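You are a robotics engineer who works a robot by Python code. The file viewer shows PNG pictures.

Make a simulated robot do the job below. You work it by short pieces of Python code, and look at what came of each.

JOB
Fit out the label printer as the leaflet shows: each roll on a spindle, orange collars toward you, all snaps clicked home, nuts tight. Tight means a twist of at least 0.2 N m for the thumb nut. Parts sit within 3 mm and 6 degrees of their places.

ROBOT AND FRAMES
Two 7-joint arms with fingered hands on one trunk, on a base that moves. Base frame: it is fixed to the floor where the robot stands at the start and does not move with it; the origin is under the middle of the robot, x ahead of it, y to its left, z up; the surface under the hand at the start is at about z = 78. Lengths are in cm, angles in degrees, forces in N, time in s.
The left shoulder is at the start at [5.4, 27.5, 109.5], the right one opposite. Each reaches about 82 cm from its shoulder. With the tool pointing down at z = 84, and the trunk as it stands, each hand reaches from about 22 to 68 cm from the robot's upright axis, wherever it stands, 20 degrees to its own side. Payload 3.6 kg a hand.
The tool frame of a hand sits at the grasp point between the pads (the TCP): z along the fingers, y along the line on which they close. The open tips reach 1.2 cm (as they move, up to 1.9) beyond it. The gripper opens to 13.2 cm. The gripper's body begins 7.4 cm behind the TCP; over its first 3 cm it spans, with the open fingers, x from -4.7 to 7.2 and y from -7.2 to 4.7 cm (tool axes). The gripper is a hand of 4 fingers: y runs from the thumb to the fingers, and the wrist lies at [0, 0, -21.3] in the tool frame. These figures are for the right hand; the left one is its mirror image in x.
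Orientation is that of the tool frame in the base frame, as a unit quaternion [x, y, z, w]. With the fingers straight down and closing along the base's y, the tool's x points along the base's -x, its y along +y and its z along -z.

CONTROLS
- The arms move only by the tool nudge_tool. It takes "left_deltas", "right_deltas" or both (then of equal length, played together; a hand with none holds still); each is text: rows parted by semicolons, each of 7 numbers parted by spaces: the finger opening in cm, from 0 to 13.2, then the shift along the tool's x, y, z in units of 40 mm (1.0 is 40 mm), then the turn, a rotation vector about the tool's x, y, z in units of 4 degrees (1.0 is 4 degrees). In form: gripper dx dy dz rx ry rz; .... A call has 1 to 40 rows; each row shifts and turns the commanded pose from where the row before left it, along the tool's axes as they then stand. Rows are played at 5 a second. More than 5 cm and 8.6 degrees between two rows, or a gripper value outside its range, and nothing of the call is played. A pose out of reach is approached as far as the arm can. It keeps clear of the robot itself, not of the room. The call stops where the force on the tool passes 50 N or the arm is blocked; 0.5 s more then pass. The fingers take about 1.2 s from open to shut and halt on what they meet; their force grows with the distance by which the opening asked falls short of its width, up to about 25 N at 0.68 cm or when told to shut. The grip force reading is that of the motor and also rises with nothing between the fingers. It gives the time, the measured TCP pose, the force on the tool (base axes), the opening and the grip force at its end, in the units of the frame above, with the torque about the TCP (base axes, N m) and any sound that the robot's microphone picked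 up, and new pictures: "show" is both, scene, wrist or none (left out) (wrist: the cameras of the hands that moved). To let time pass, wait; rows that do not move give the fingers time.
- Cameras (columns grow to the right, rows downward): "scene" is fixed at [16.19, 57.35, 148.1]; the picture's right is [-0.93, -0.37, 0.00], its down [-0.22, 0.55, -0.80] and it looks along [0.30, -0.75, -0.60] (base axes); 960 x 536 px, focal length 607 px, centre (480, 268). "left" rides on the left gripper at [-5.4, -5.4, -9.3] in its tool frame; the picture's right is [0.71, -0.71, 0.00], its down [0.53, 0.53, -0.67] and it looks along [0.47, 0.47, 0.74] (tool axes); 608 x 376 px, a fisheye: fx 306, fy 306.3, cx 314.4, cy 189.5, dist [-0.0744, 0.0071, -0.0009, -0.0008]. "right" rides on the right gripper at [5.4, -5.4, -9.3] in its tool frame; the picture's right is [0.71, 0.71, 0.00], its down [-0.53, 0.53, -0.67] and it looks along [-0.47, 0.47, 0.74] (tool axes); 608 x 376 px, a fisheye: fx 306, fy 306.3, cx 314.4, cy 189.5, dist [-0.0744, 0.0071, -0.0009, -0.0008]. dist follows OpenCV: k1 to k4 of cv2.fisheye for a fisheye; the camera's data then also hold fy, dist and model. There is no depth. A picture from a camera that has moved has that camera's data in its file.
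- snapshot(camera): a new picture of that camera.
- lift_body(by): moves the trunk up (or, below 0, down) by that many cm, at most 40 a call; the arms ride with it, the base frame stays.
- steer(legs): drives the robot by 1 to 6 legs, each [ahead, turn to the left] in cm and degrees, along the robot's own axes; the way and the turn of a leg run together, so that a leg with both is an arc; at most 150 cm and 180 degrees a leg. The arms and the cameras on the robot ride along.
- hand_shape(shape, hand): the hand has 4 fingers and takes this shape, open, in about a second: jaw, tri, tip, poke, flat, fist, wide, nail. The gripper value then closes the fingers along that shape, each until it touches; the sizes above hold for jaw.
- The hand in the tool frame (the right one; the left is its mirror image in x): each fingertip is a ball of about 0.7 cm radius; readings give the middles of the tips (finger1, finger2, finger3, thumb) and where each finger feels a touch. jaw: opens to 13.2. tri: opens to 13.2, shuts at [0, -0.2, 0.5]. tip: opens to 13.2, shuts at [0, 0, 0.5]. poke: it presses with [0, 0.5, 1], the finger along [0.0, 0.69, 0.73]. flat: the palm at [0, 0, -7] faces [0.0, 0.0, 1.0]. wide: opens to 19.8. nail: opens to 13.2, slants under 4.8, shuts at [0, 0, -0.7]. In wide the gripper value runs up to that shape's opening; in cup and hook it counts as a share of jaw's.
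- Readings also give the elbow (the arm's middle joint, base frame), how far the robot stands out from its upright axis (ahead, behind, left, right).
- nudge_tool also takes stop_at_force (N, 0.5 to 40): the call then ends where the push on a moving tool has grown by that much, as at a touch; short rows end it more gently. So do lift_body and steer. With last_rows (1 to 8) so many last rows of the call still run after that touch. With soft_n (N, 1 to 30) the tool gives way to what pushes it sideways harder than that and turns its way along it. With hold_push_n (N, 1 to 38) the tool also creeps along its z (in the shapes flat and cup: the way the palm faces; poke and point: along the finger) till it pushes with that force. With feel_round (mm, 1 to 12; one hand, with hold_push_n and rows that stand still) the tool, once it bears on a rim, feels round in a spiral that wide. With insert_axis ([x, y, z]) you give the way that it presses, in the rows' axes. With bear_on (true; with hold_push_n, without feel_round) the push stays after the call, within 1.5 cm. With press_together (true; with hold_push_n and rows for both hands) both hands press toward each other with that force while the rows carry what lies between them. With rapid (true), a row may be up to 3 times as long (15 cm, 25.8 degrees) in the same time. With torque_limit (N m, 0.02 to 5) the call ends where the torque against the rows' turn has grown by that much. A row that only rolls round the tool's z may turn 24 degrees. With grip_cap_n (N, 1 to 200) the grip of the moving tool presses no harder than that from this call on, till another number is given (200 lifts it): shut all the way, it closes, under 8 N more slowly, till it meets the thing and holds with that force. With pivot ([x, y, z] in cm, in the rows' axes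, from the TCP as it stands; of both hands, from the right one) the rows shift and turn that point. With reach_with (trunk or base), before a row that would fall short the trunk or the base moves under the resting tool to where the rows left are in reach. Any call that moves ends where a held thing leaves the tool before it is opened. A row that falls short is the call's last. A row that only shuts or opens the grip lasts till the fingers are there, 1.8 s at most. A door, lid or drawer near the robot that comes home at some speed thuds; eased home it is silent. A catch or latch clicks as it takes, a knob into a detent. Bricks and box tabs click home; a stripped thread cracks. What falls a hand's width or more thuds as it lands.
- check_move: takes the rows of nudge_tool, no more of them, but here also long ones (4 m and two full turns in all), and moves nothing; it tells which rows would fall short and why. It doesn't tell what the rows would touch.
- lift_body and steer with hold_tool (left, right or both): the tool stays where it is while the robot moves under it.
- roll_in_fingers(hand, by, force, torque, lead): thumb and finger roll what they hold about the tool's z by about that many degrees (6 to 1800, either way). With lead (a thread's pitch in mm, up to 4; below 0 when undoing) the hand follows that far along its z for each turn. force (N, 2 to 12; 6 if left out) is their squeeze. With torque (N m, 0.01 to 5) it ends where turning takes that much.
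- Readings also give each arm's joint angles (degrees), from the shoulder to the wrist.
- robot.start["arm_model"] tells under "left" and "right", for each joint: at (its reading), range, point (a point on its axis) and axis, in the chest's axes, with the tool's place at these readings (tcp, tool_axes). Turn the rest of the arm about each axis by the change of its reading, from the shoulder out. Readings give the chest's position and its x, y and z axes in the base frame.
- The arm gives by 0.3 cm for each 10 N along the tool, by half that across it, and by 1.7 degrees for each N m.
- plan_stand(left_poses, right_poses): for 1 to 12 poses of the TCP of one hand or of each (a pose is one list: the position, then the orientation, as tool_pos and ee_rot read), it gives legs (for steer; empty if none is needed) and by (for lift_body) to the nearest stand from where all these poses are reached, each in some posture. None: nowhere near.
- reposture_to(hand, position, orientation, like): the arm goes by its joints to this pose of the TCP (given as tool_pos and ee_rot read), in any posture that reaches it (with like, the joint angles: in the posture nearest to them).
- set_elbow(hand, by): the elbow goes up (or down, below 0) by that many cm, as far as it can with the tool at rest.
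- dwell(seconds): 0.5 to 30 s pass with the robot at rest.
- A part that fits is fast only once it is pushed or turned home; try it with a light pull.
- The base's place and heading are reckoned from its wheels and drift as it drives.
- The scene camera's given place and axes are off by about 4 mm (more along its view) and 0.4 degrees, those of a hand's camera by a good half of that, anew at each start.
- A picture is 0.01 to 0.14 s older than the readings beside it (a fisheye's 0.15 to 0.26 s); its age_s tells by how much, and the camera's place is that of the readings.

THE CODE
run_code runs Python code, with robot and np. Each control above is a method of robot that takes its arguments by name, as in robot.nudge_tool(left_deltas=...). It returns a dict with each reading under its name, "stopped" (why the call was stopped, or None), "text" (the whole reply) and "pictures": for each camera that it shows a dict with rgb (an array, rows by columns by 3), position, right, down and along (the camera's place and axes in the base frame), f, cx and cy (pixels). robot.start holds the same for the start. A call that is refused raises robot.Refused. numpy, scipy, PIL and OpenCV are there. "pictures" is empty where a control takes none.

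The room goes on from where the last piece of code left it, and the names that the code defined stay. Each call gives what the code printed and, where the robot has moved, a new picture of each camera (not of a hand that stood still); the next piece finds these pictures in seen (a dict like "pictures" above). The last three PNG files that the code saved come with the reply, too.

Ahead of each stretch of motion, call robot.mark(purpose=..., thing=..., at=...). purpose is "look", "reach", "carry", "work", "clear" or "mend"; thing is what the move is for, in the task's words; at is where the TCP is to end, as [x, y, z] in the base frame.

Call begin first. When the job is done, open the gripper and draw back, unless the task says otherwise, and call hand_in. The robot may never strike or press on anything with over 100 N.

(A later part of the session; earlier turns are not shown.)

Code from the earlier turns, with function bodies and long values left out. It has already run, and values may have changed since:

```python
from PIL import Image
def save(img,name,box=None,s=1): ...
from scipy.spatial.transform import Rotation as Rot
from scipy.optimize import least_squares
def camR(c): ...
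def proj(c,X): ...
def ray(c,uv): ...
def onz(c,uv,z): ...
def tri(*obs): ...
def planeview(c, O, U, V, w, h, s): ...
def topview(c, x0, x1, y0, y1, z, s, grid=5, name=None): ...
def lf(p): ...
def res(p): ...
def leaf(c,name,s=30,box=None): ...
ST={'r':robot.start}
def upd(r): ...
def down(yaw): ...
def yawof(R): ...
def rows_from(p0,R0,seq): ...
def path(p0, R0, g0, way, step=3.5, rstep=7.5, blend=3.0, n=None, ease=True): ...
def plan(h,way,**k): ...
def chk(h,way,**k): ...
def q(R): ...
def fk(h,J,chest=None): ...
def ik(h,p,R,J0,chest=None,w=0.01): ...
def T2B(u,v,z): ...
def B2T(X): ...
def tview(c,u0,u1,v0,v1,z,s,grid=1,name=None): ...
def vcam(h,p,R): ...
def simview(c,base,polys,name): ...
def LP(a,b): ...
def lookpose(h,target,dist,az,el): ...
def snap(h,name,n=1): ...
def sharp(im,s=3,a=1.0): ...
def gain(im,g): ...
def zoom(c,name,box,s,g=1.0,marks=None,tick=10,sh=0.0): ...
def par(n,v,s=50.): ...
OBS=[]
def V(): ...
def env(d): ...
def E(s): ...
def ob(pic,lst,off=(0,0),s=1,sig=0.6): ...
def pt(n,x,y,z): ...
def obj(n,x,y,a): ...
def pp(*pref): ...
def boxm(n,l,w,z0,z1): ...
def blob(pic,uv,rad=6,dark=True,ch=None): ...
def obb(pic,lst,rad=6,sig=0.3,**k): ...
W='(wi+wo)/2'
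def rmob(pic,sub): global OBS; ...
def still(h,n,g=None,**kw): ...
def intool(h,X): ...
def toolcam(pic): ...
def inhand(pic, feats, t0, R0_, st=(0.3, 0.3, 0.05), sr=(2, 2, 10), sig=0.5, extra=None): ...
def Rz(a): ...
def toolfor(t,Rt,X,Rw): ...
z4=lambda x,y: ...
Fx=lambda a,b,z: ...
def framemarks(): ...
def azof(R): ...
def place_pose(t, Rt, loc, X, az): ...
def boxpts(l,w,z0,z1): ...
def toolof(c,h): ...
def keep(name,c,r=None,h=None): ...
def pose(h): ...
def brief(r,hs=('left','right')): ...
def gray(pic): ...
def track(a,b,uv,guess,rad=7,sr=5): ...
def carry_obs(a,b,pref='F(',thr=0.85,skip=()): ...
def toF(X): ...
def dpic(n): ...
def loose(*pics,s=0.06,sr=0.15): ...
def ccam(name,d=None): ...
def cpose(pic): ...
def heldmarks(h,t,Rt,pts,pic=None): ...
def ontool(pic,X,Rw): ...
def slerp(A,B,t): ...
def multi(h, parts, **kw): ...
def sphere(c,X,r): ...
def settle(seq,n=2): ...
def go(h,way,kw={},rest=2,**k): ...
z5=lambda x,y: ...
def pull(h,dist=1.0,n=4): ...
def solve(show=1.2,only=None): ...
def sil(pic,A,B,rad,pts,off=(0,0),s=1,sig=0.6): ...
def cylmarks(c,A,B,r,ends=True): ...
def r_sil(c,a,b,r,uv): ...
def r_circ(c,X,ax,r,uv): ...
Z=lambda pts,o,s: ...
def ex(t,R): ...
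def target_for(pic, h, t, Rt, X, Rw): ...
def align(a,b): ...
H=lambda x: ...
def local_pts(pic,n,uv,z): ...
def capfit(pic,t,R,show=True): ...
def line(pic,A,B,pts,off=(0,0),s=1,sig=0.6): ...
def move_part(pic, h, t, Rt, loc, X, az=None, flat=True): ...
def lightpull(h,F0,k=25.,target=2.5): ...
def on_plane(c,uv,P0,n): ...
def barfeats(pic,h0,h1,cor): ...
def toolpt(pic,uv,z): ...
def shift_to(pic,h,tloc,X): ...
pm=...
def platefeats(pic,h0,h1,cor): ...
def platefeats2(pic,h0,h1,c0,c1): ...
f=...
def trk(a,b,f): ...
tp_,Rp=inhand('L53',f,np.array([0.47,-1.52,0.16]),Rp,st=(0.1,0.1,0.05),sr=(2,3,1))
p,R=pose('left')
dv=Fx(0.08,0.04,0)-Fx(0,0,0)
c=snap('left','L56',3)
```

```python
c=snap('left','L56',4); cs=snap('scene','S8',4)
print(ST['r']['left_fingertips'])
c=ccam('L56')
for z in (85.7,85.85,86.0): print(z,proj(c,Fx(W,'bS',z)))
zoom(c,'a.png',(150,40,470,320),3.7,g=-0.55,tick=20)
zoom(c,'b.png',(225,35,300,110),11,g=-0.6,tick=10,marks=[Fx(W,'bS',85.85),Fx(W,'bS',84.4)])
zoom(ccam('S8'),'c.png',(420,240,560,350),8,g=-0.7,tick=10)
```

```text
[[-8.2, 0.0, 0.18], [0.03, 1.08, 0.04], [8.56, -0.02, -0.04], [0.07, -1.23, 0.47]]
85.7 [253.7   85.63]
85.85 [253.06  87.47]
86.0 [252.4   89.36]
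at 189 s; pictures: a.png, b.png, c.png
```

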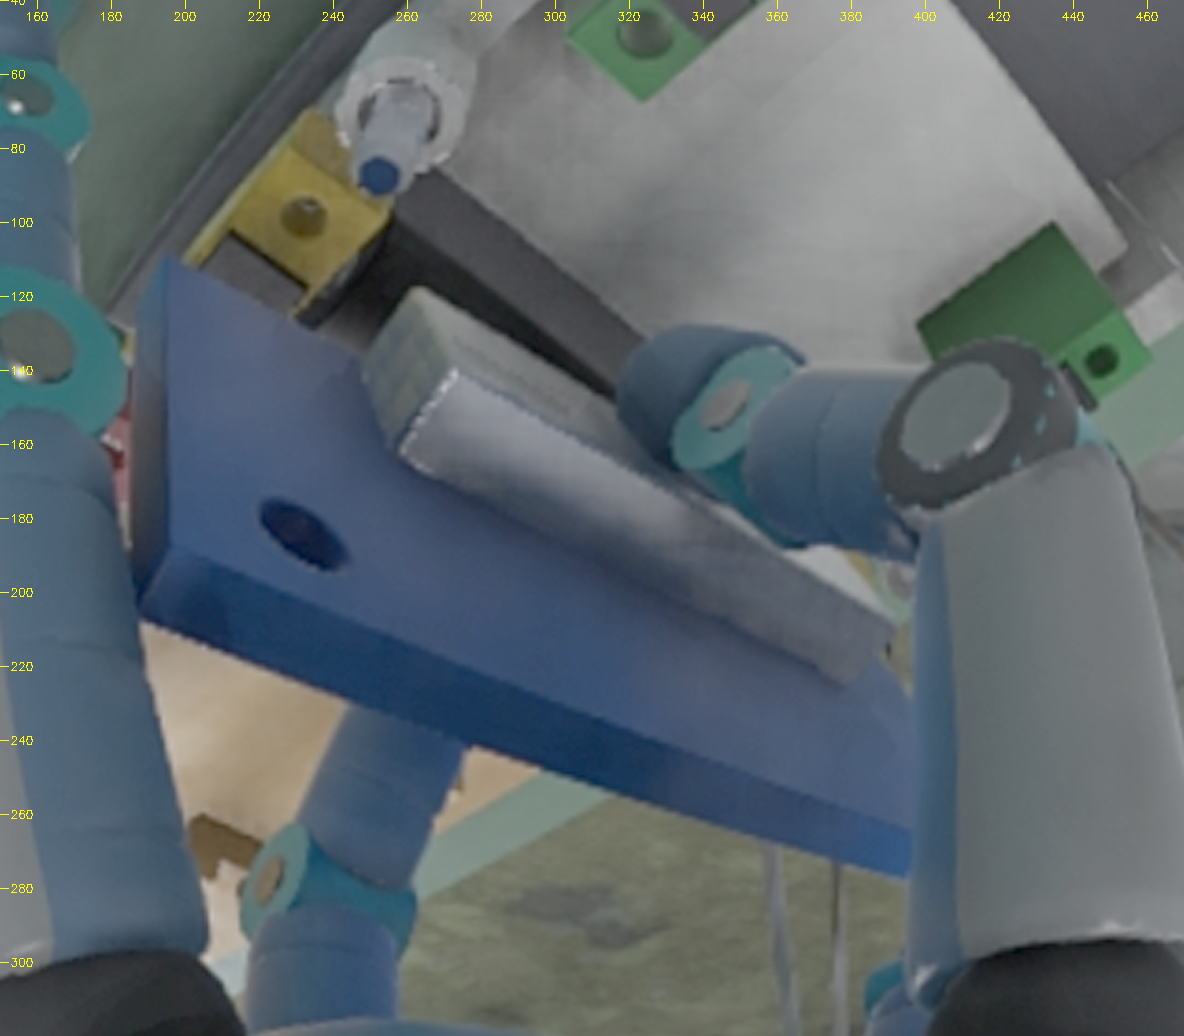

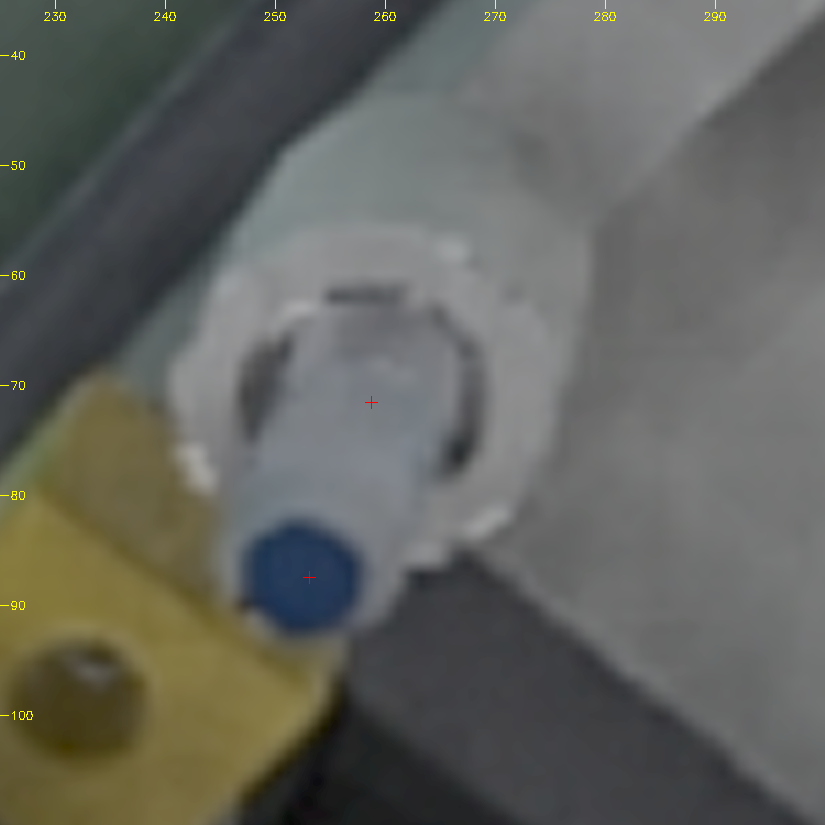

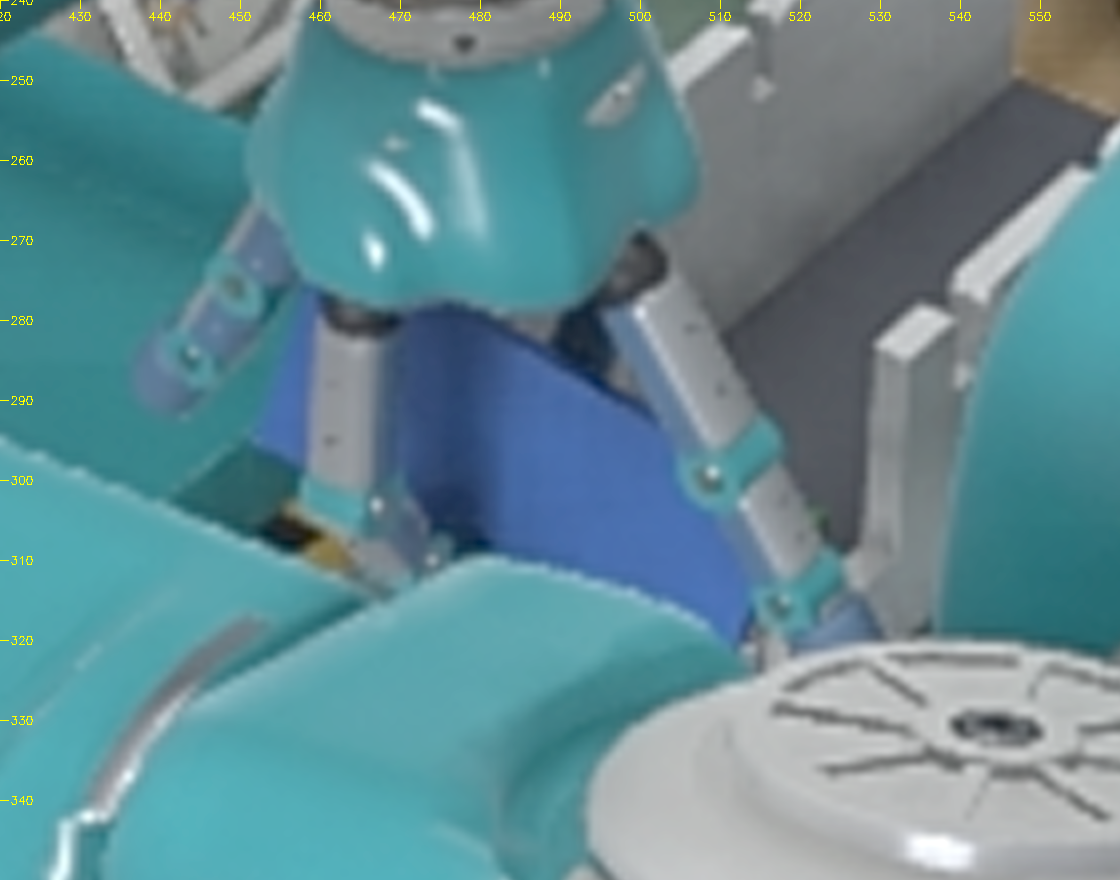

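```python
d=V(); c=toolcam('L56'); pl,pb0,pb1=d['pl'],d['pb0'],d['pb1']
def zp(u): return np.array([150,40])+np.array(u,float)/3.7
def lined(c,A,B,uv):
    n=np.cross(A-c['position'],B-c['position']); n/=np.linalg.norm(n); r_=ray(c,uv); r_=r_[1] if isinstance(r_,tuple) else r_
    return 306*np.dot(n,r_/np.linalg.norm(r_))
R00=Rot.from_matrix(np.array([[-1,0,0],[0,0,1],[0,1,0]],float).T)
def fit(x,show=False):
    t=x[:3]; R=Rot.from_rotvec(np.radians(x[3:6]))*R00; th,hx,hy0,hy1,hh=x[6:]
    P=lambda *l: t+R.apply(np.array(l,float))
    F=[(P(4.54,0,-th),(303,535)),(P(pl,pb0,-th),(172,543)),(P(pl,pb0,0),(137,615)),(P(pl,pb1,-th),(165,256)),
       (P(hx,hy0,-th),(400,455)),(P(hx,hy0,-th-hh),(457,368)),(P(hx,hy1,-th-hh),(417,285)),(P(hx,hy1,-th),(362,370)),(P(-hx,hy0,-th),(848,686)),(P(-hx,hy0,-th-hh),(892,630))]
    r=[proj(c,X)-zp(u) for X,u in F]
    r.append([lined(c,P(pl,pb0,0),P(-pl,pb0,0),zp((910,877))),lined(c,P(pl,pb0,-th),P(-pl,pb0,-th),zp((910,828))),lined(c,P(pl,pb1,-th),P(-pl,pb1,-th),zp((362,358)))])
    if show: print([np.round(a,1).tolist() for a in r])
    return np.concatenate(r)
s=least_squares(fit,[0.5,0.8,-3,0,0,0,0.58,3.5,2,4,0.9]); fit(s.x,True); x=s.x; print(x, np.sqrt(np.diag(np.linalg.inv(s.jac.T@s.jac))))
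tV=x[:3]; RV=Rot.from_rotvec(np.radians(x[3:6]))*R00; th,hx,hy0,hy1,hh=x[6:]
p,R=cpose('L56')
for l in [(pl,pb0,0),(-pl,pb0,0),(pl,pb1,0),(-pl,pb1,0),(pl,pb1,-th),(-pl,pb1,-th),(hx,hy1,-th-hh),(-hx,hy1,-th-hh)]:
    q=tV+RV.apply(l); print(np.round(l,2),q,toF(p+R.apply(q)))
for q in ([-0.09,0.78,0.27],[0.01,-0.92,0.22],[-4.32,-0.43,-5.0],[6.62,-0.59,-2.32]): print('contact in plate',RV.inv().apply(np.array(q)-tV))
```

```text
[[0.7, 0.1], [0.5, 0.1], [-0.9, -0.6], [0.4, -0.5], [-1.0, 0.5], [0.8, 0.3], [-0.5, 1.4], [-0.3, -0.9], [-0.7, -0.6], [1.3, -0.9], [-0.1, -0.6, -0.3]]
[  1.04  -0.52  -3.07 -17.99 -11.22  -3.47   0.54   3.28   2.1    3.93   0.94] [0.03 0.09 0.09 0.5  0.32 0.27 0.03 0.03 0.07 0.11 0.03]
[ 5.57 -0.78  0.  ] [-4.27 -0.61 -4.91] [ 4.92  3.89 90.73]
[-5.57 -0.78  0.  ] [ 6.63 -0.93 -2.68] [-6.07  3.55 89.  ]
[5.57 4.18 0.  ] [-5.17  0.94 -0.29] [ 5.61  5.44 86.07]
[-5.57  4.18  0.  ] [5.73 0.62 1.94] [-5.38  5.11 84.34]
[ 5.57  4.18 -0.54] [-5.22  0.43 -0.13] [ 5.65  4.93 85.91]
[-5.57  4.18 -0.54] [5.68 0.11 2.11] [-5.34  4.6  84.18]
[ 3.28  3.93 -1.48] [-3.02 -0.6   0.38] [ 3.43  3.9  85.5 ]
[-3.28  3.93 -1.48] [ 3.41 -0.79  1.7 ] [-3.05  3.7  84.48]
contact in plate [0.47 3.73 0.13]
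contact in plate [ 0.34  3.13 -1.46]
contact in plate [ 5.64 -0.8   0.19]
contact in plate [-5.62 -0.34  0.21]
at 189 s; pictures: none, as the robot has not moved
```

```python
def ring(a,b,z,r): return np.array([Fx(a+r*np.cos(t),b+r*np.sin(t),z) for t in np.linspace(0,2*np.pi,25)])
A=zoom(ccam('L55'),None,(230,55,285,110),10,g=-0.5,tick=10,marks=[ring(4.54,2.99,85.85,0.17)]); B=zoom(ccam('L55'),None,(230,55,285,110),10,g=-0.5,tick=10)
Image.fromarray(np.hstack([A,B])).save('a.png')
zoom(ccam('S8'),'b.png',(260,295,350,365),11,g=-0.7,tick=10,marks=pm)
zoom(ccam('L56'),'c.png',(0,90,130,260),6,g=-0.7,tick=10)
```

```text
at 189 s; pictures: a.png, b.png, c.png
```

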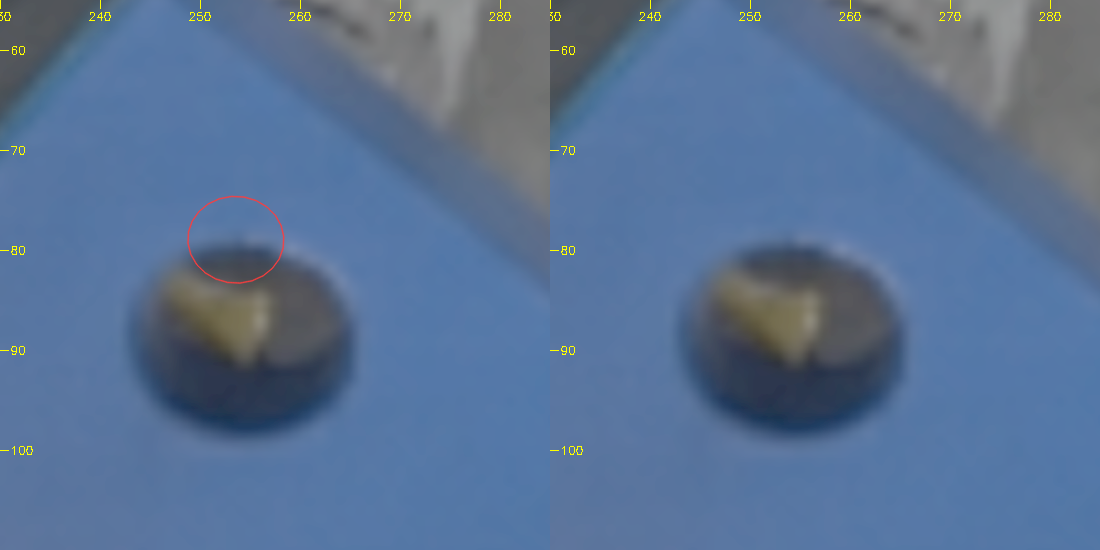

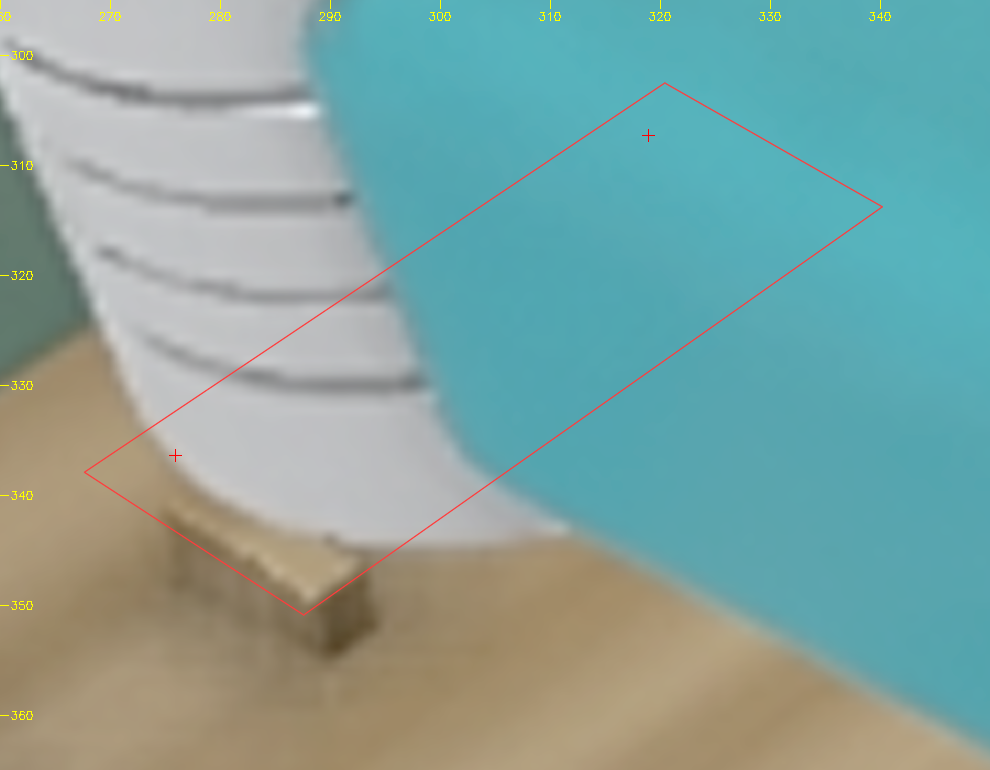

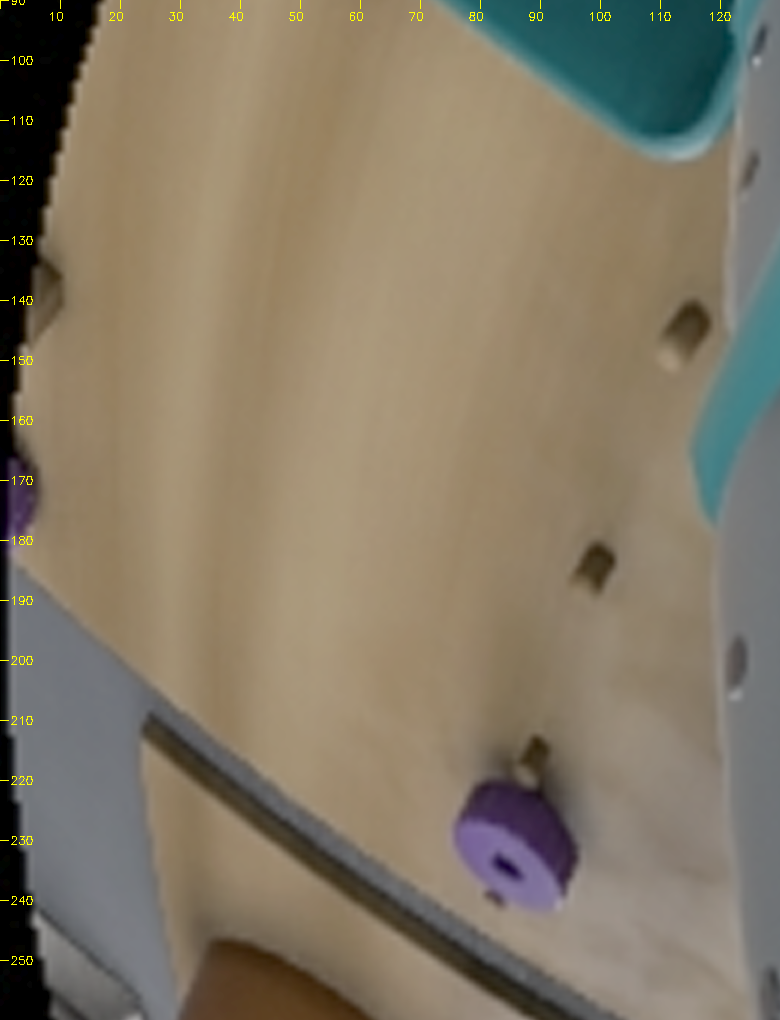

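```python
d=V(); th=0.54
def plate_at(b,z,beta,a=0.0):
    Rw=Rz(d['fa'])*Rot.from_euler('x',-beta,degrees=True); return Fx(a,b,z)-Rw.apply([0,pb1,-th]),Rw
X,Rw=plate_at(6.9,84.6,72)
p1,R1=target_for('L56','left',tV,RV,X,Rw); print(toF(p1),yawof(R1),R1.apply([0,0,1]))
robot.mark(purpose='mend',thing='blue plate',at=p1.round(1).tolist())
p,R=pose('left')
r=go('left',[(p+[0,0,0.35]+0.3*(p1-p)*[1,1,0],slerp(R,R1,0.15)),(p1,R1)],rest=4,step=0.7,rstep=2.5,blend=0.3)
print(r['left_fingertips'])
c=snap('left','L57',4)
zoom(ccam('L57'),'a.png',(150,20,470,320),3.6,g=-0.55,tick=20)
```

```text
[ 0.39  6.66 85.55] -16.55329012282627 [-0.19  0.05 -0.98]
t 191.3 stopped: None
  left [43.78, -8.81, 85.39] yaw -16.51 z [-0.198, 0.052, -0.979] F [0.06, 0.01, -1.01] T [-0.02, 0.01, 0.03] gap 2.22 grip 18.4 J [78.1, 33.5, -65.8, 105.9, -86.4, 94.4, 3.8]
  extra {'left_touch': [[-4.31, -0.44, -4.98], [-0.06, 0.8, 0.27], [6.6, -0.64, -2.3], [0.07, -0.77, 0.14]]}
[[-8.23, -0.01, 0.03], [0.03, 1.08, 0.04], [8.56, -0.02, -0.04], [0.07, -1.23, 0.47]]
at 191 s; pictures: scene, left, a.png
```

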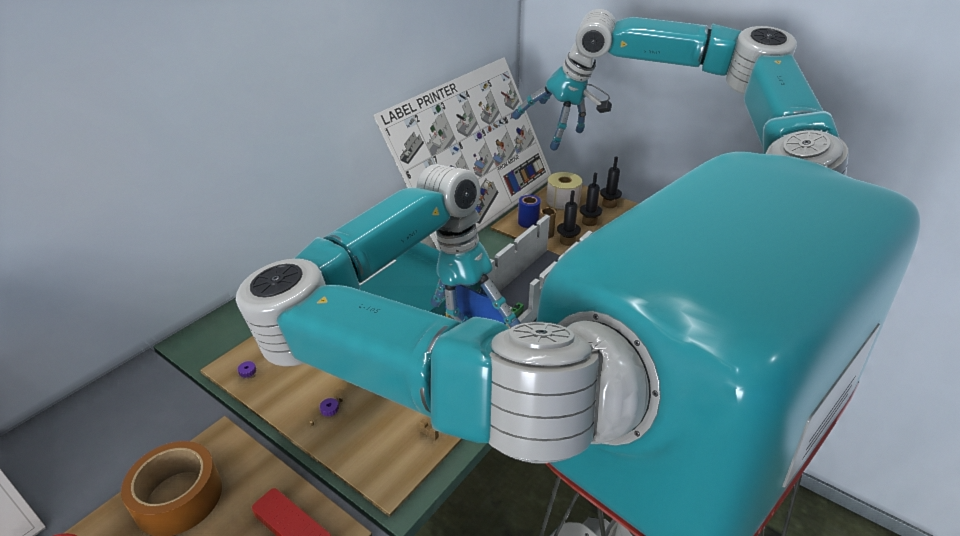

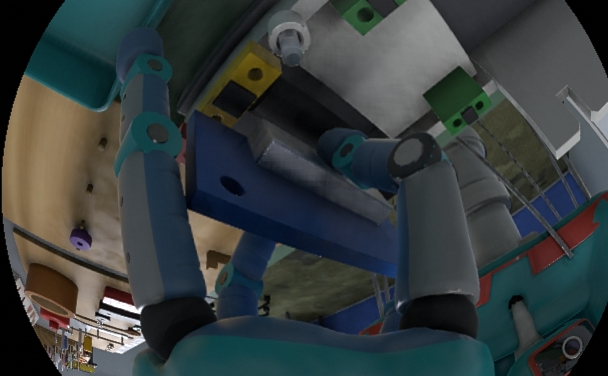

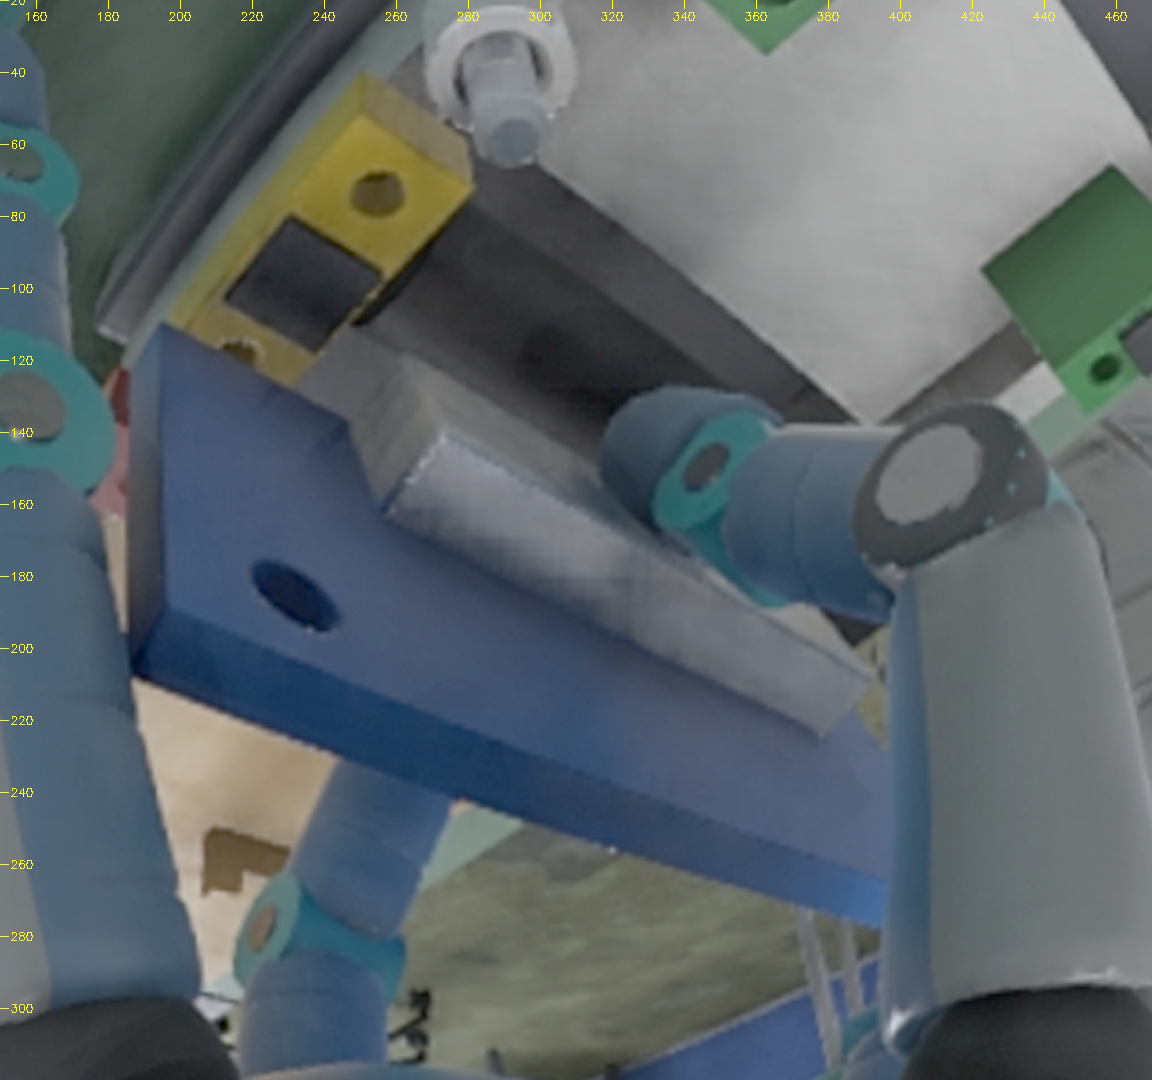

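```python
loose('L57',s=0.1)
ob('L57',[('F((wi+wo)/2,bY1,zl+yh+yBz)',(377,193)),('F((wi+wo)/2,bS,85.85)',(513,138)),('F(gBa,gBb-gb,zd+gh+gBz)',(1105,369)),('F(gAa-gw,gAb+gl,zd+gh+gAz)',(766,53)),('F((wi+wo)/2-yw,(bY0+bY1)/2-yl,zl+yh+yBz)',(474,187)),('F((wi+wo)/2+yw,(bY0+bY1)/2-yl,zl+yh+yBz)',(362,113))],off=(150,20),s=3.6)
obb('L57',[('F(gAa,gAb+gb,zd+gh+gAz)',(366.5,14.5))],rad=9,sig=0.6)
solve(only=['L57_'],show=2.0); pp('L57_')
c=toolcam('L57')
def zp(u): return np.array([150,20])+np.array(u,float)/3.6
def fit(x,show=False):
    t=x[:3]; R=Rot.from_rotvec(np.radians(x[3:6]))*R00; th,hx,hy0,hy1,hh=x[6:]
    P=lambda *l: t+R.apply(np.array(l,float))
    F=[(P(4.54,0,-th),(296,596)),(P(pl,pb0,-th),(168,606)),(P(pl,pb0,0),(132,675)),(P(pl,pb1,-th),(162,322)),
       (P(hx,hy0,-th),(386,514)),(P(hx,hy0,-th-hh),(445,432)),(P(hx,hy1,-th-hh),(404,350)),(P(hx,hy1,-th),(348,428)),(P(-hx,hy0,-th),(823,738)),(P(-hx,hy0,-th-hh),(872,684))]
    r=[proj(c,X)-zp(u) for X,u in F]
    r.append([lined(c,P(pl,pb0,0),P(-pl,pb0,0),zp((882,926))),lined(c,P(pl,pb0,-th),P(-pl,pb0,-th),zp((884,880))),lined(c,P(pl,pb1,-th),P(-pl,pb1,-th),zp((346,420)))])
    r.append([(R.inv().apply(np.array([-0.07,0.79,0.27])-t)[2]-0.12)/0.1])
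    if show: print([np.round(a,1).tolist() for a in r])
    return np.concatenate(r)
s=least_squares(fit,x); fit(s.x,True); x=s.x; print(x, np.sqrt(np.diag(np.linalg.inv(s.jac.T@s.jac))))
tV=x[:3]; RV=Rot.from_rotvec(np.radians(x[3:6]))*R00
p,R=cpose('L57')
for l in [(4.54,pb1,-th),(-4.54,pb1,-th),(4.54,0,-th),(-4.54,0,-th)]:
    q=tV+RV.apply(l); print(np.round(l,2),toF(p+R.apply(q)))
print(toF(p))
```

```text
F(gAa,gAb+gb,zd+gh+gAz) [365.58  14.31] dia cm 0.44
rms 0.84 n 622
    L13 F(-wi,bD0,zd) [-1.3  2.4]
    L19 O("rb",-(wi+wo)/2,0,zB+rh) [-1.7  0.1]
    L41 F(gBa,gBb+gb,zd+gh+gBz) [ 0.2 -1. ]
    L57 F(gBa,gBb-gb,zd+gh+gBz) [ 20.1 -16.6]
L57_dx=0.00±0.02; L57_wx=-0.02±0.15; L57_dy=-0.04±0.02; L57_wy=-0.08±0.15; L57_dz=0.16±0.05; L57_wz=0.36±0.22
[[0.4, 0.3], [0.3, -0.1], [-0.5, -0.4], [0.2, -0.2], [-0.5, 0.8], [0.3, -0.2], [-0.6, 0.6], [0.3, -0.4], [-0.0, -0.2], [0.3, -0.6], [-0.1, -0.3, 0.1], [0.1]]
[  1.06  -0.5   -3.07 -17.81 -11.24  -3.53   0.54   3.3    2.12   4.01   0.95] [0.03 0.09 0.08 0.5  0.31 0.27 0.03 0.03 0.07 0.11 0.03]
[ 4.54  4.18 -0.54] [ 4.55  6.83 84.62]
[-4.54  4.18 -0.54] [-4.53  6.73 84.64]
[ 4.54  0.   -0.54] [ 4.57  5.56 88.6 ]
[-4.54  0.   -0.54] [-4.51  5.47 88.62]
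[ 0.45  6.5  85.55]
at 191 s; pictures: none, as the robot has not moved
```

```python
rmob('L57','gBa')
ob('L57',[('F(gBa,gBb+gb,zd+gh+gBz)',(1105,369)),('F(gBa-gw,gBb+gl,zd+gh+gBz)',(1088,415)),('F(gBa+gw,gBb+gl,zd+gh+gBz)',(1055,364))],off=(150,20),s=3.6)
solve(only=['L57_'],show=2.0); pp('L57_')
p,R=cpose('L57')
for l in [(4.54,pb1,-th),(-4.54,pb1,-th),(4.54,0,-th),(-4.54,0,-th)]:
    q=tV+RV.apply(l); print(np.round(l,2),toF(p+R.apply(q)))
print(toF(p)); print([(o[1],(proj(ccam('L57'),E(o[1]))-o[2]).round(1).tolist()) for o in OBS if o[0]=='L57'])
```

```text
rms 0.41 n 624
    L13 F(-wi,bD0,zd) [-1.3  2.4]
    L19 O("rb",-(wi+wo)/2,0,zB+rh) [-1.7  0.1]
    L41 F(gBa,gBb+gb,zd+gh+gBz) [ 0.2 -1. ]
    L57 F(gBa+gw,gBb+gl,zd+gh+gBz) [-0.5  2.1]
L57_dx=0.01±0.02; L57_wx=0.01±0.14; L57_dy=0.01±0.01; L57_wy=-0.07±0.14; L57_dz=0.09±0.03; L57_wz=-0.12±0.11
[ 4.54  4.18 -0.54] [ 4.55  6.85 84.54]
[-4.54  4.18 -0.54] [-4.53  6.84 84.57]
[ 4.54  0.   -0.54] [ 4.56  5.58 88.53]
[-4.54  0.   -0.54] [-4.52  5.56 88.55]
[ 0.44  6.56 85.47]
[('F((wi+wo)/2,bY1,zl+yh+yBz)', [0.2, 0.1]), ('F((wi+wo)/2,bS,85.85)', [0.8, 0.4]), ('F(gAa-gw,gAb+gl,zd+gh+gAz)', [0.2, 0.1]), ('F((wi+wo)/2-yw,(bY0+bY1)/2-yl,zl+yh+yBz)', [0.3, 0.4]), ('F((wi+wo)/2+yw,(bY0+bY1)/2-yl,zl+yh+yBz)', [-1.4, -0.8]), ('F(gAa,gAb+gb,zd+gh+gAz)', [-0.1, -0.9]), ('F(gBa,gBb+gb,zd+gh+gBz)', [0.0, -0.5]), ('F(gBa-gw,gBb+gl,zd+gh+gBz)', [-0.4, -0.1]), ('F(gBa+gw,gBb+gl,zd+gh+gBz)', [-0.5, 2.1])]
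at 191 s; pictures: none, as the robot has not moved
```

```python
p,R=pose('left')
r=go('left',[(p+[0,0,-0.42],R)],rest=1,n=2,ease=False)
p,R=pose('left'); Bv=Fx(0,1,0)-Fx(0,0,0)
def open_seq(p,R,b0,items): return [(p+Bv*(b-b0),R,g) for g,b in items]
items=[(g,8.03-(g/2+0.7)-0.04*i) for i,g in enumerate((1.9,2.25,2.6,2.95,3.3))]
print(items)
seq=open_seq(p,R,6.56,items); seq+= [seq[-1]]*3
r=multi('left',[seq]); print(r['left_fingertips'])
c=snap('left','L58',3)
zoom(ccam('L58'),'a.png',(150,20,470,320),3.6,g=-0.55,tick=20)
```

```text
t 192.0 stopped: None
  left [43.74, -8.8, 85.21] yaw -16.52 z [-0.198, 0.05, -0.979] F [-0.3, -1.9, -0.7] T [-0.01, 0.01, 0.01] gap 2.2 grip 18.5 J [77.8, 33.5, -66.0, 106.0, -86.8, 94.2, 3.7]
  extra {'left_touch': [[-4.18, -0.43, -4.97], [-0.02, 0.81, 0.3], [6.63, -0.62, -2.28], [0.06, -0.89, 0.2]]}
[(1.9, 6.379999999999999), (2.25, 6.164999999999999), (2.6, 5.949999999999999), (2.95, 5.734999999999999), (3.3, 5.52)]
t 194.1 stopped: None
  left [43.46, -9.6, 85.15] yaw -16.59 z [-0.198, 0.054, -0.979] F [1.06, 1.96, 2.53] T [0.06, 0.0, -0.01] gap 3.49 grip 0.1 J [78.3, 31.8, -66.4, 104.3, -87.0, 94.2, 3.9]
  extra {'left_touch': [None, [-0.05, 1.51, 0.37], None, None]}
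[[-8.09, 0.02, 0.16], [0.02, 1.92, 0.28], [8.56, -0.02, -0.04], [-0.01, -2.0, 0.26]]
at 194 s; pictures: scene, left, a.png
```

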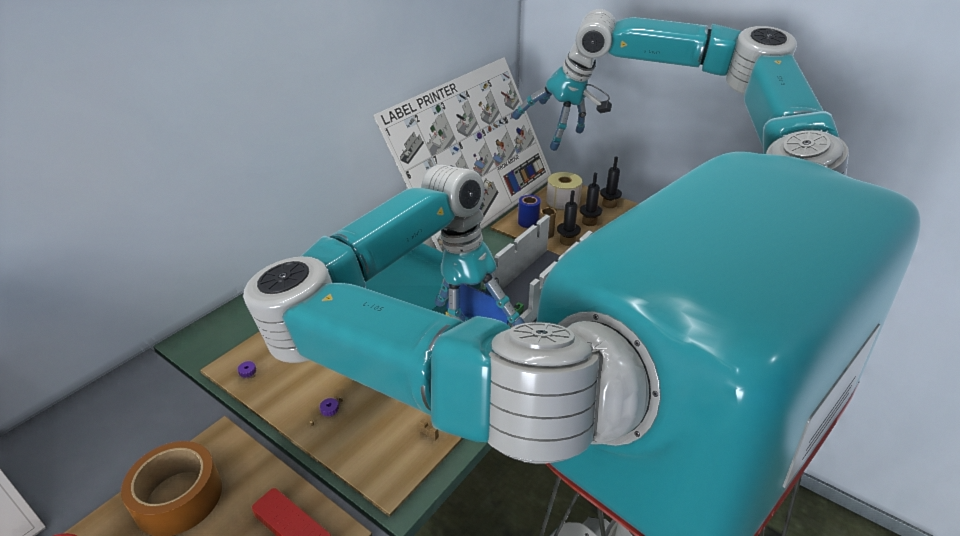

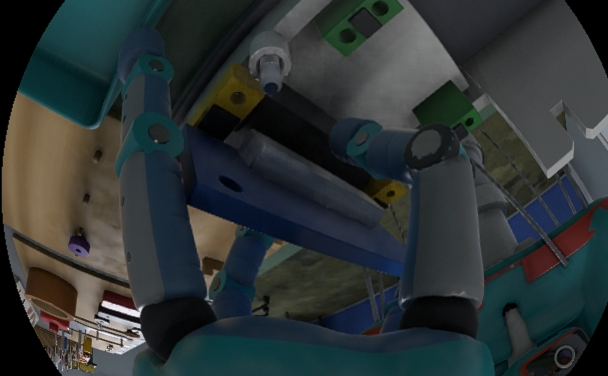

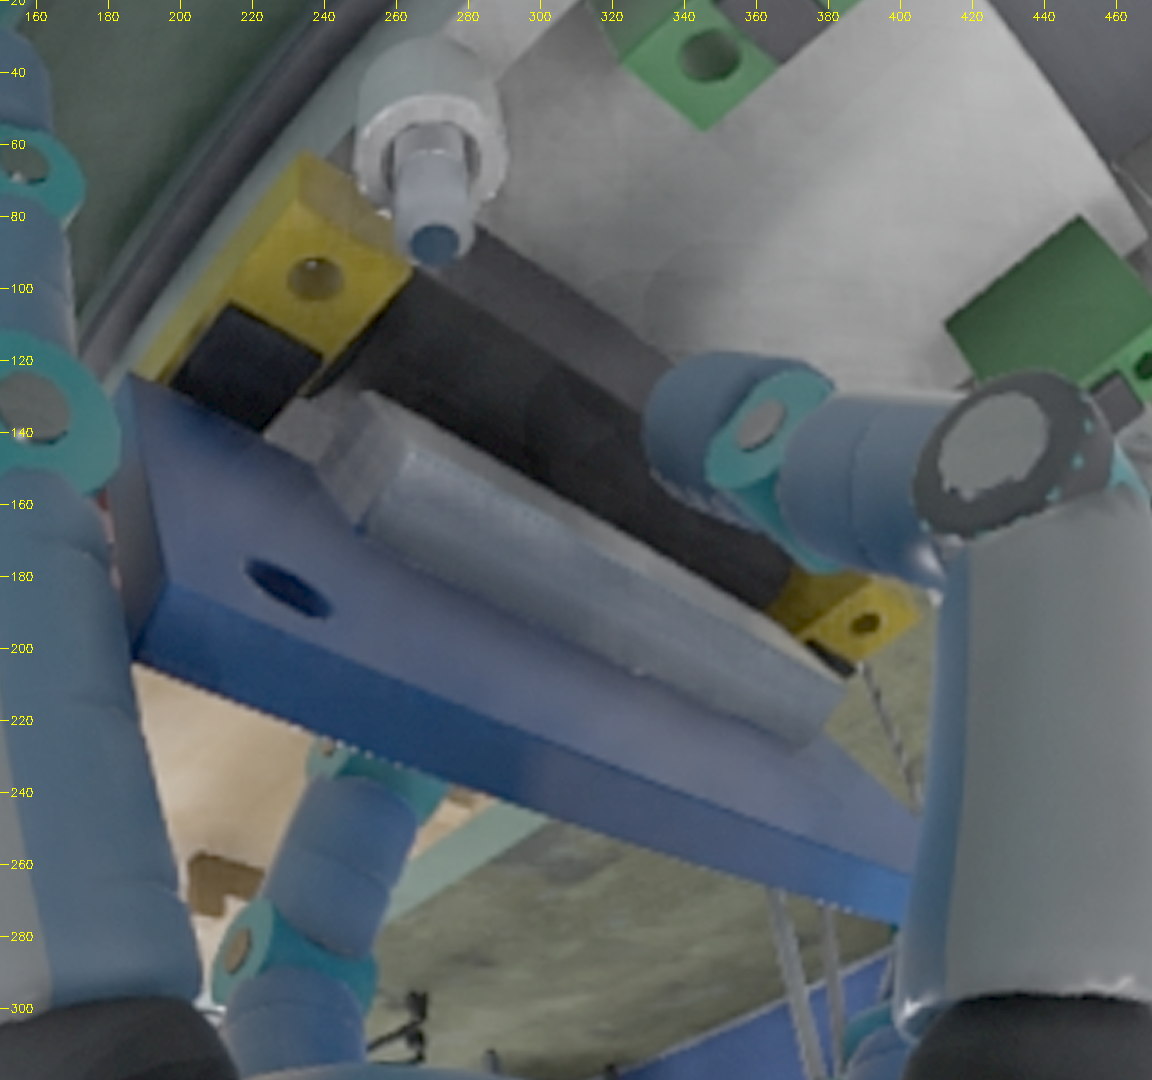

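```python
loose('L58',s=0.1)
ob('L58',[('F((wi+wo)/2,bY1,zl+yh+yBz)',(315,278)),('F((wi+wo)/2,bS,85.85)',(435,243)),('F(gAa,gAb+gb,zd+gh+gAz)',(708,56)),('F(gAa-gw,gAb+gl,zd+gh+gAz)',(704,131)),('F((wi+wo)/2-yw,(bY0+bY1)/2-yl,zl+yh+yBz)',(412,268)),('F(-(wi+wo)/2,bY1,zl+yh+yAz)',(866,623))],off=(150,20),s=3.6)
solve(only=['L58_'],show=3.0); pp('L58_')
HD=dict(hx=3.29,hy0=2.11,hy1=3.98,hh=0.945)
def platefit(pic,pts,lines,X0,Rw0,off=(150,20),sc=3.6):
    c=ccam(pic); u_=lambda u: np.array(off)+np.array(u,float)/sc
    def f(x,show=False):
        t=X0+x[:3]; R=Rot.from_rotvec(np.radians(x[3:]))*Rw0; P=lambda l: t+R.apply(np.array(l,float))
        r=[proj(c,P(l))-u_(u) for l,u in pts]+[[lined(c,P(a),P(b),u_(u))] for a,b,u in lines]
        if show: print([np.round(a,1).tolist() for a in r])
        return np.concatenate(r+[x[:3]/5,x[3:]/50])
    s=least_squares(f,np.zeros(6)); f(s.x,True); t=X0+s.x[:3]; R=Rot.from_rotvec(np.radians(s.x[3:]))*Rw0
    print('euler (yaw,pitch,roll) in frame',(Rz(-V()['fa'])*R).as_euler('ZYX',degrees=True),'sig',np.sqrt(np.diag(np.linalg.inv(s.jac.T@s.jac)))*0.5)
    for l in [(4.54,pb1,-th),(-4.54,pb1,-th),(4.54,0,-th),(-4.54,0,-th)]: print('  ',np.round(l,2),toF(t+R.apply(l)))
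    return t,R
hx,hy0,hy1,hh=[HD[k] for k in ('hx','hy0','hy1','hh')]
X,Rw=plate_at(6.8,84.15,60)
Xp,Rwp=platefit('L58',[((4.54,0,-th),(289,588)),((pl,pb0,-th),(166,578)),((pl,pb0,0),(131,662)),((pl,pb1,-th),(131,371)),((hx,hy0,-th),(357,532)),((hx,hy0,-th-hh),(406,450)),((hx,hy1,-th-hh),(368,390)),((hx,hy1,-th),(317,465)),((-hx,hy0,-th),(800,750)),((-hx,hy0,-th-hh),(845,688))],
  [((pl,pb0,0),(-pl,pb0,0),(896,924)),((pl,pb0,-th),(-pl,pb0,-th),(908,876))],X,Rw)
p,R=cpose('L58'); print('tcp',toF(p)); print([toF(p+R.apply(t_)).round(2).tolist() for t_ in ST['r']['left_fingertips']])
```

```text
rms 0.41 n 630
L58_dx=0.06±0.02; L58_wx=0.03±0.14; L58_dy=-0.08±0.02; L58_wy=-0.07±0.14; L58_dz=-0.04±0.04; L58_wz=0.00±0.12
[[-0.9, 0.3], [0.2, 1.2], [-0.7, -1.7], [-0.1, -1.0], [0.6, 1.6], [2.4, -0.2], [-1.2, 0.1], [-0.1, 0.5], [-0.1, -0.3], [-0.4, 0.2], [0.9], [-0.1]]
euler (yaw,pitch,roll) in frame [  0.34   0.27 -64.63] sig [0.01 0.03 0.02 0.17 0.12 0.13]
   [ 4.54  4.18 -0.54] [ 4.53  6.56 84.23]
   [-4.54  4.18 -0.54] [-4.55  6.51 84.27]
   [ 4.54  0.   -0.54] [ 4.56  4.77 88.01]
   [-4.54  0.   -0.54] [-4.52  4.72 88.05]
tcp [ 0.41  5.63 85.1 ]
[[8.3, 5.43, 83.3], [0.39, 7.55, 84.83], [-7.96, 5.85, 86.89], [0.31, 3.64, 84.86]]
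at 194 s; pictures: none, as the robot has not moved
```

```python
p,R=pose('left')
seq=open_seq(p,R,5.63,[(3.9,5.6),(4.3,5.5),(4.7,5.35)]); seq+= [seq[-1]]*3
r=multi('left',[seq]); print(r['left_fingertips'])
c=snap('left','L59',3)
zoom(ccam('L59'),'a.png',(150,20,470,320),3.6,g=-0.55,tick=20)
```

```text
t 196.3 stopped: None
  left [43.28, -10.01, 85.19] yaw -16.59 z [-0.2, 0.051, -0.979] F [-0.37, -0.15, 0.44] T [0.06, -0.03, 0.01] gap 4.63 grip 0.1 J [78.6, 31.3, -66.4, 103.8, -86.9, 94.2, 3.9]
  extra {'left_touch': [None, [-0.37, 3.38, 1.01], None, None]}
[[-9.56, -0.01, -0.97], [0.0, 2.99, 0.46], [9.34, 0.11, -0.61], [-0.03, -2.95, 0.55]]
at 196 s; pictures: scene, left, a.png
```

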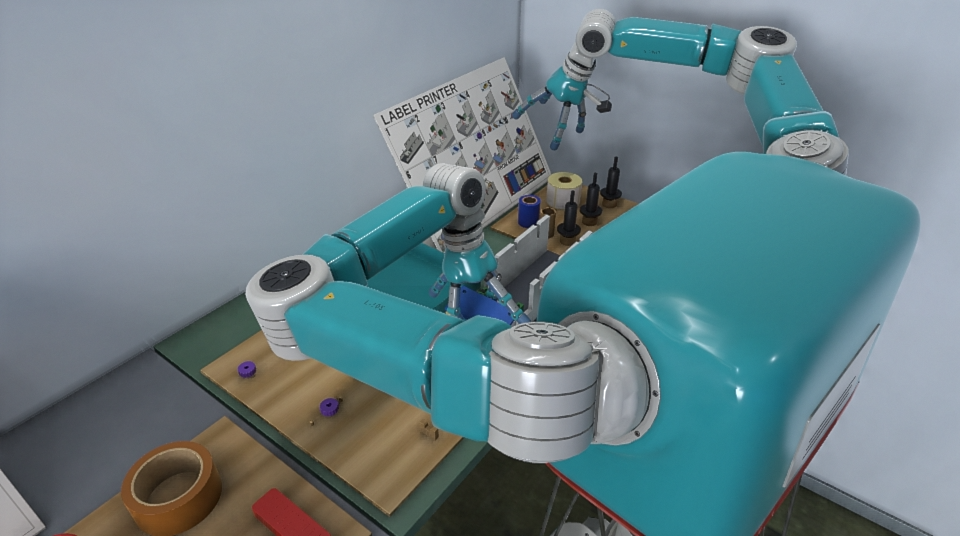

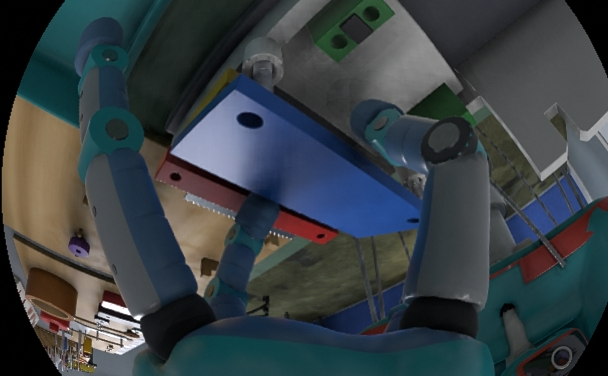

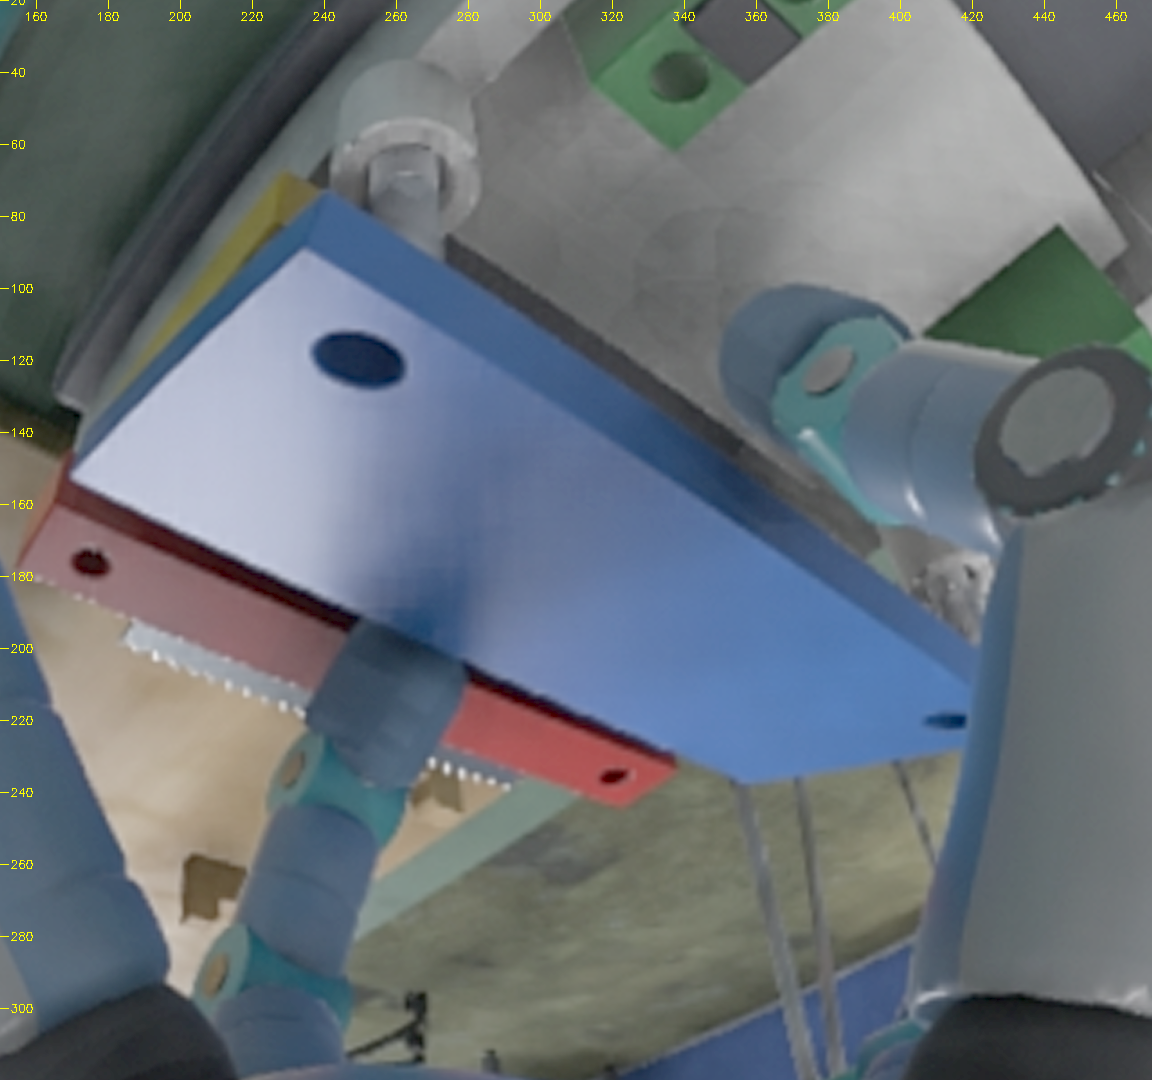

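```python
loose('L59',s=0.1)
ob('L59',[('F(gAa,gAb+gb,zd+gh+gAz)',(679,76)),('F(gAa-gw,gAb+gl,zd+gh+gAz)',(676,151)),('F(gAa+gw,gAb+gl,zd+gh+gAz)',(593,84)),('F((wi+wo)/2,bR,zl+rh+0.03)',(90,563)),('F(-(wi+wo)/2,bR,zl+rh+0.03)',(614,776))],off=(150,20),s=3.6)
carry_obs('L55','L59',skip=('gAa',))
solve(only=['L59_'],show=3.0); pp('L59_'); print([(o[1],(proj(ccam('L59'),E(o[1]))-o[2]).round(1).tolist()) for o in OBS if o[0]=='L59'])
X,Rw=plate_at(6.9,84.2,22)
Xp,Rwp=platefit('L59',[((4.54,0,0),(359,359)),((pl,pb0,0),(305,249)),((pl,pb0,-th),(329,191)),((pl,pb1,0),(68,476)),((-pl,pb1,0),(750,784)),((-4.54,0,0),(947,720))],
  [((pl,pb0,0),(-pl,pb0,0),(968,686)),((pl,pb0,-th),(-pl,pb0,-th),(972,644))],X,Rw)
p,R=cpose('L59'); print('tcp',toF(p)); print([toF(p+R.apply(t_)).round(2).tolist() for t_ in ST['r']['left_fingertips']])
for l in [(0,pb1,-th),(0,pb1,0),(0,pb0,-th),(0,pb0,0),(0,hy1,-th-hh),(0,hy0,-th-hh)]: print(np.round(l,2),toF(Xp+Rwp.apply(l)))
```

```text
tracked 7
rms 0.41 n 642
L59_dx=0.15±0.02; L59_wx=-0.06±0.11; L59_dy=0.04±0.01; L59_wy=0.06±0.13; L59_dz=-0.10±0.02; L59_wz=-0.09±0.09
[('F(gAa,gAb+gb,zd+gh+gAz)', [0.7, -0.7]), ('F(gAa-gw,gAb+gl,zd+gh+gAz)', [-0.3, 0.1]), ('F(gAa+gw,gAb+gl,zd+gh+gAz)', [-0.9, -0.4]), ('F((wi+wo)/2,bR,zl+rh+0.03)', [0.5, -0.1]), ('F(-(wi+wo)/2,bR,zl+rh+0.03)', [0.3, 0.2]), ('F(-wi,bs1-sw,zs1)', [-0.0, -1.1]), ('F(-wi,bs1+sw,zs1)', [-0.5, 0.7]), ('F(-wi,bs1-sw-ch,zt)', [0.1, 1.0]), ('F(-wo,bs1-sw-ch,zt)', [-0.8, 0.4]), ('F(-wi,bT,zt)', [0.5, 0.9]), ('F(-wo,bT,zt)', [-0.5, 0.1]), ('F(-wo,bs1+sw+ch,zt)', [0.0, -1.0])]
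[[0.4, 0.1], [0.1, -0.7], [-0.7, 0.4], [0.4, 0.3], [-1.1, -0.5], [0.9, 0.2], [0.3], [-0.5]]
euler (yaw,pitch,roll) in frame [ -0.61   0.05 -21.99] sig [0.01 0.02 0.03 0.28 0.17 0.11]
   [ 4.54  4.18 -0.54] [ 4.52  7.34 84.15]
   [-4.54  4.18 -0.54] [-4.56  7.44 84.15]
   [ 4.54  0.   -0.54] [ 4.48  3.46 85.71]
   [-4.54  0.   -0.54] [-4.6   3.56 85.72]
tcp [ 0.39  5.33 85.09]
[[9.94, 5.04, 84.06], [0.38, 8.32, 84.61], [-8.61, 5.72, 87.61], [0.22, 2.38, 84.57]]
[ 0.    4.18 -0.54] [-0.02  7.39 84.15]
[0.   4.18 0.  ] [-0.02  7.59 84.65]
[ 0.   -0.78 -0.54] [-0.07  2.79 86.01]
[ 0.   -0.78  0.  ] [-0.07  2.99 86.51]
[ 0.    3.98 -1.48] [-0.03  6.85 83.35]
[ 0.    2.11 -1.48] [-0.05  5.12 84.05]
at 196 s; pictures: none, as the robot has not moved
```

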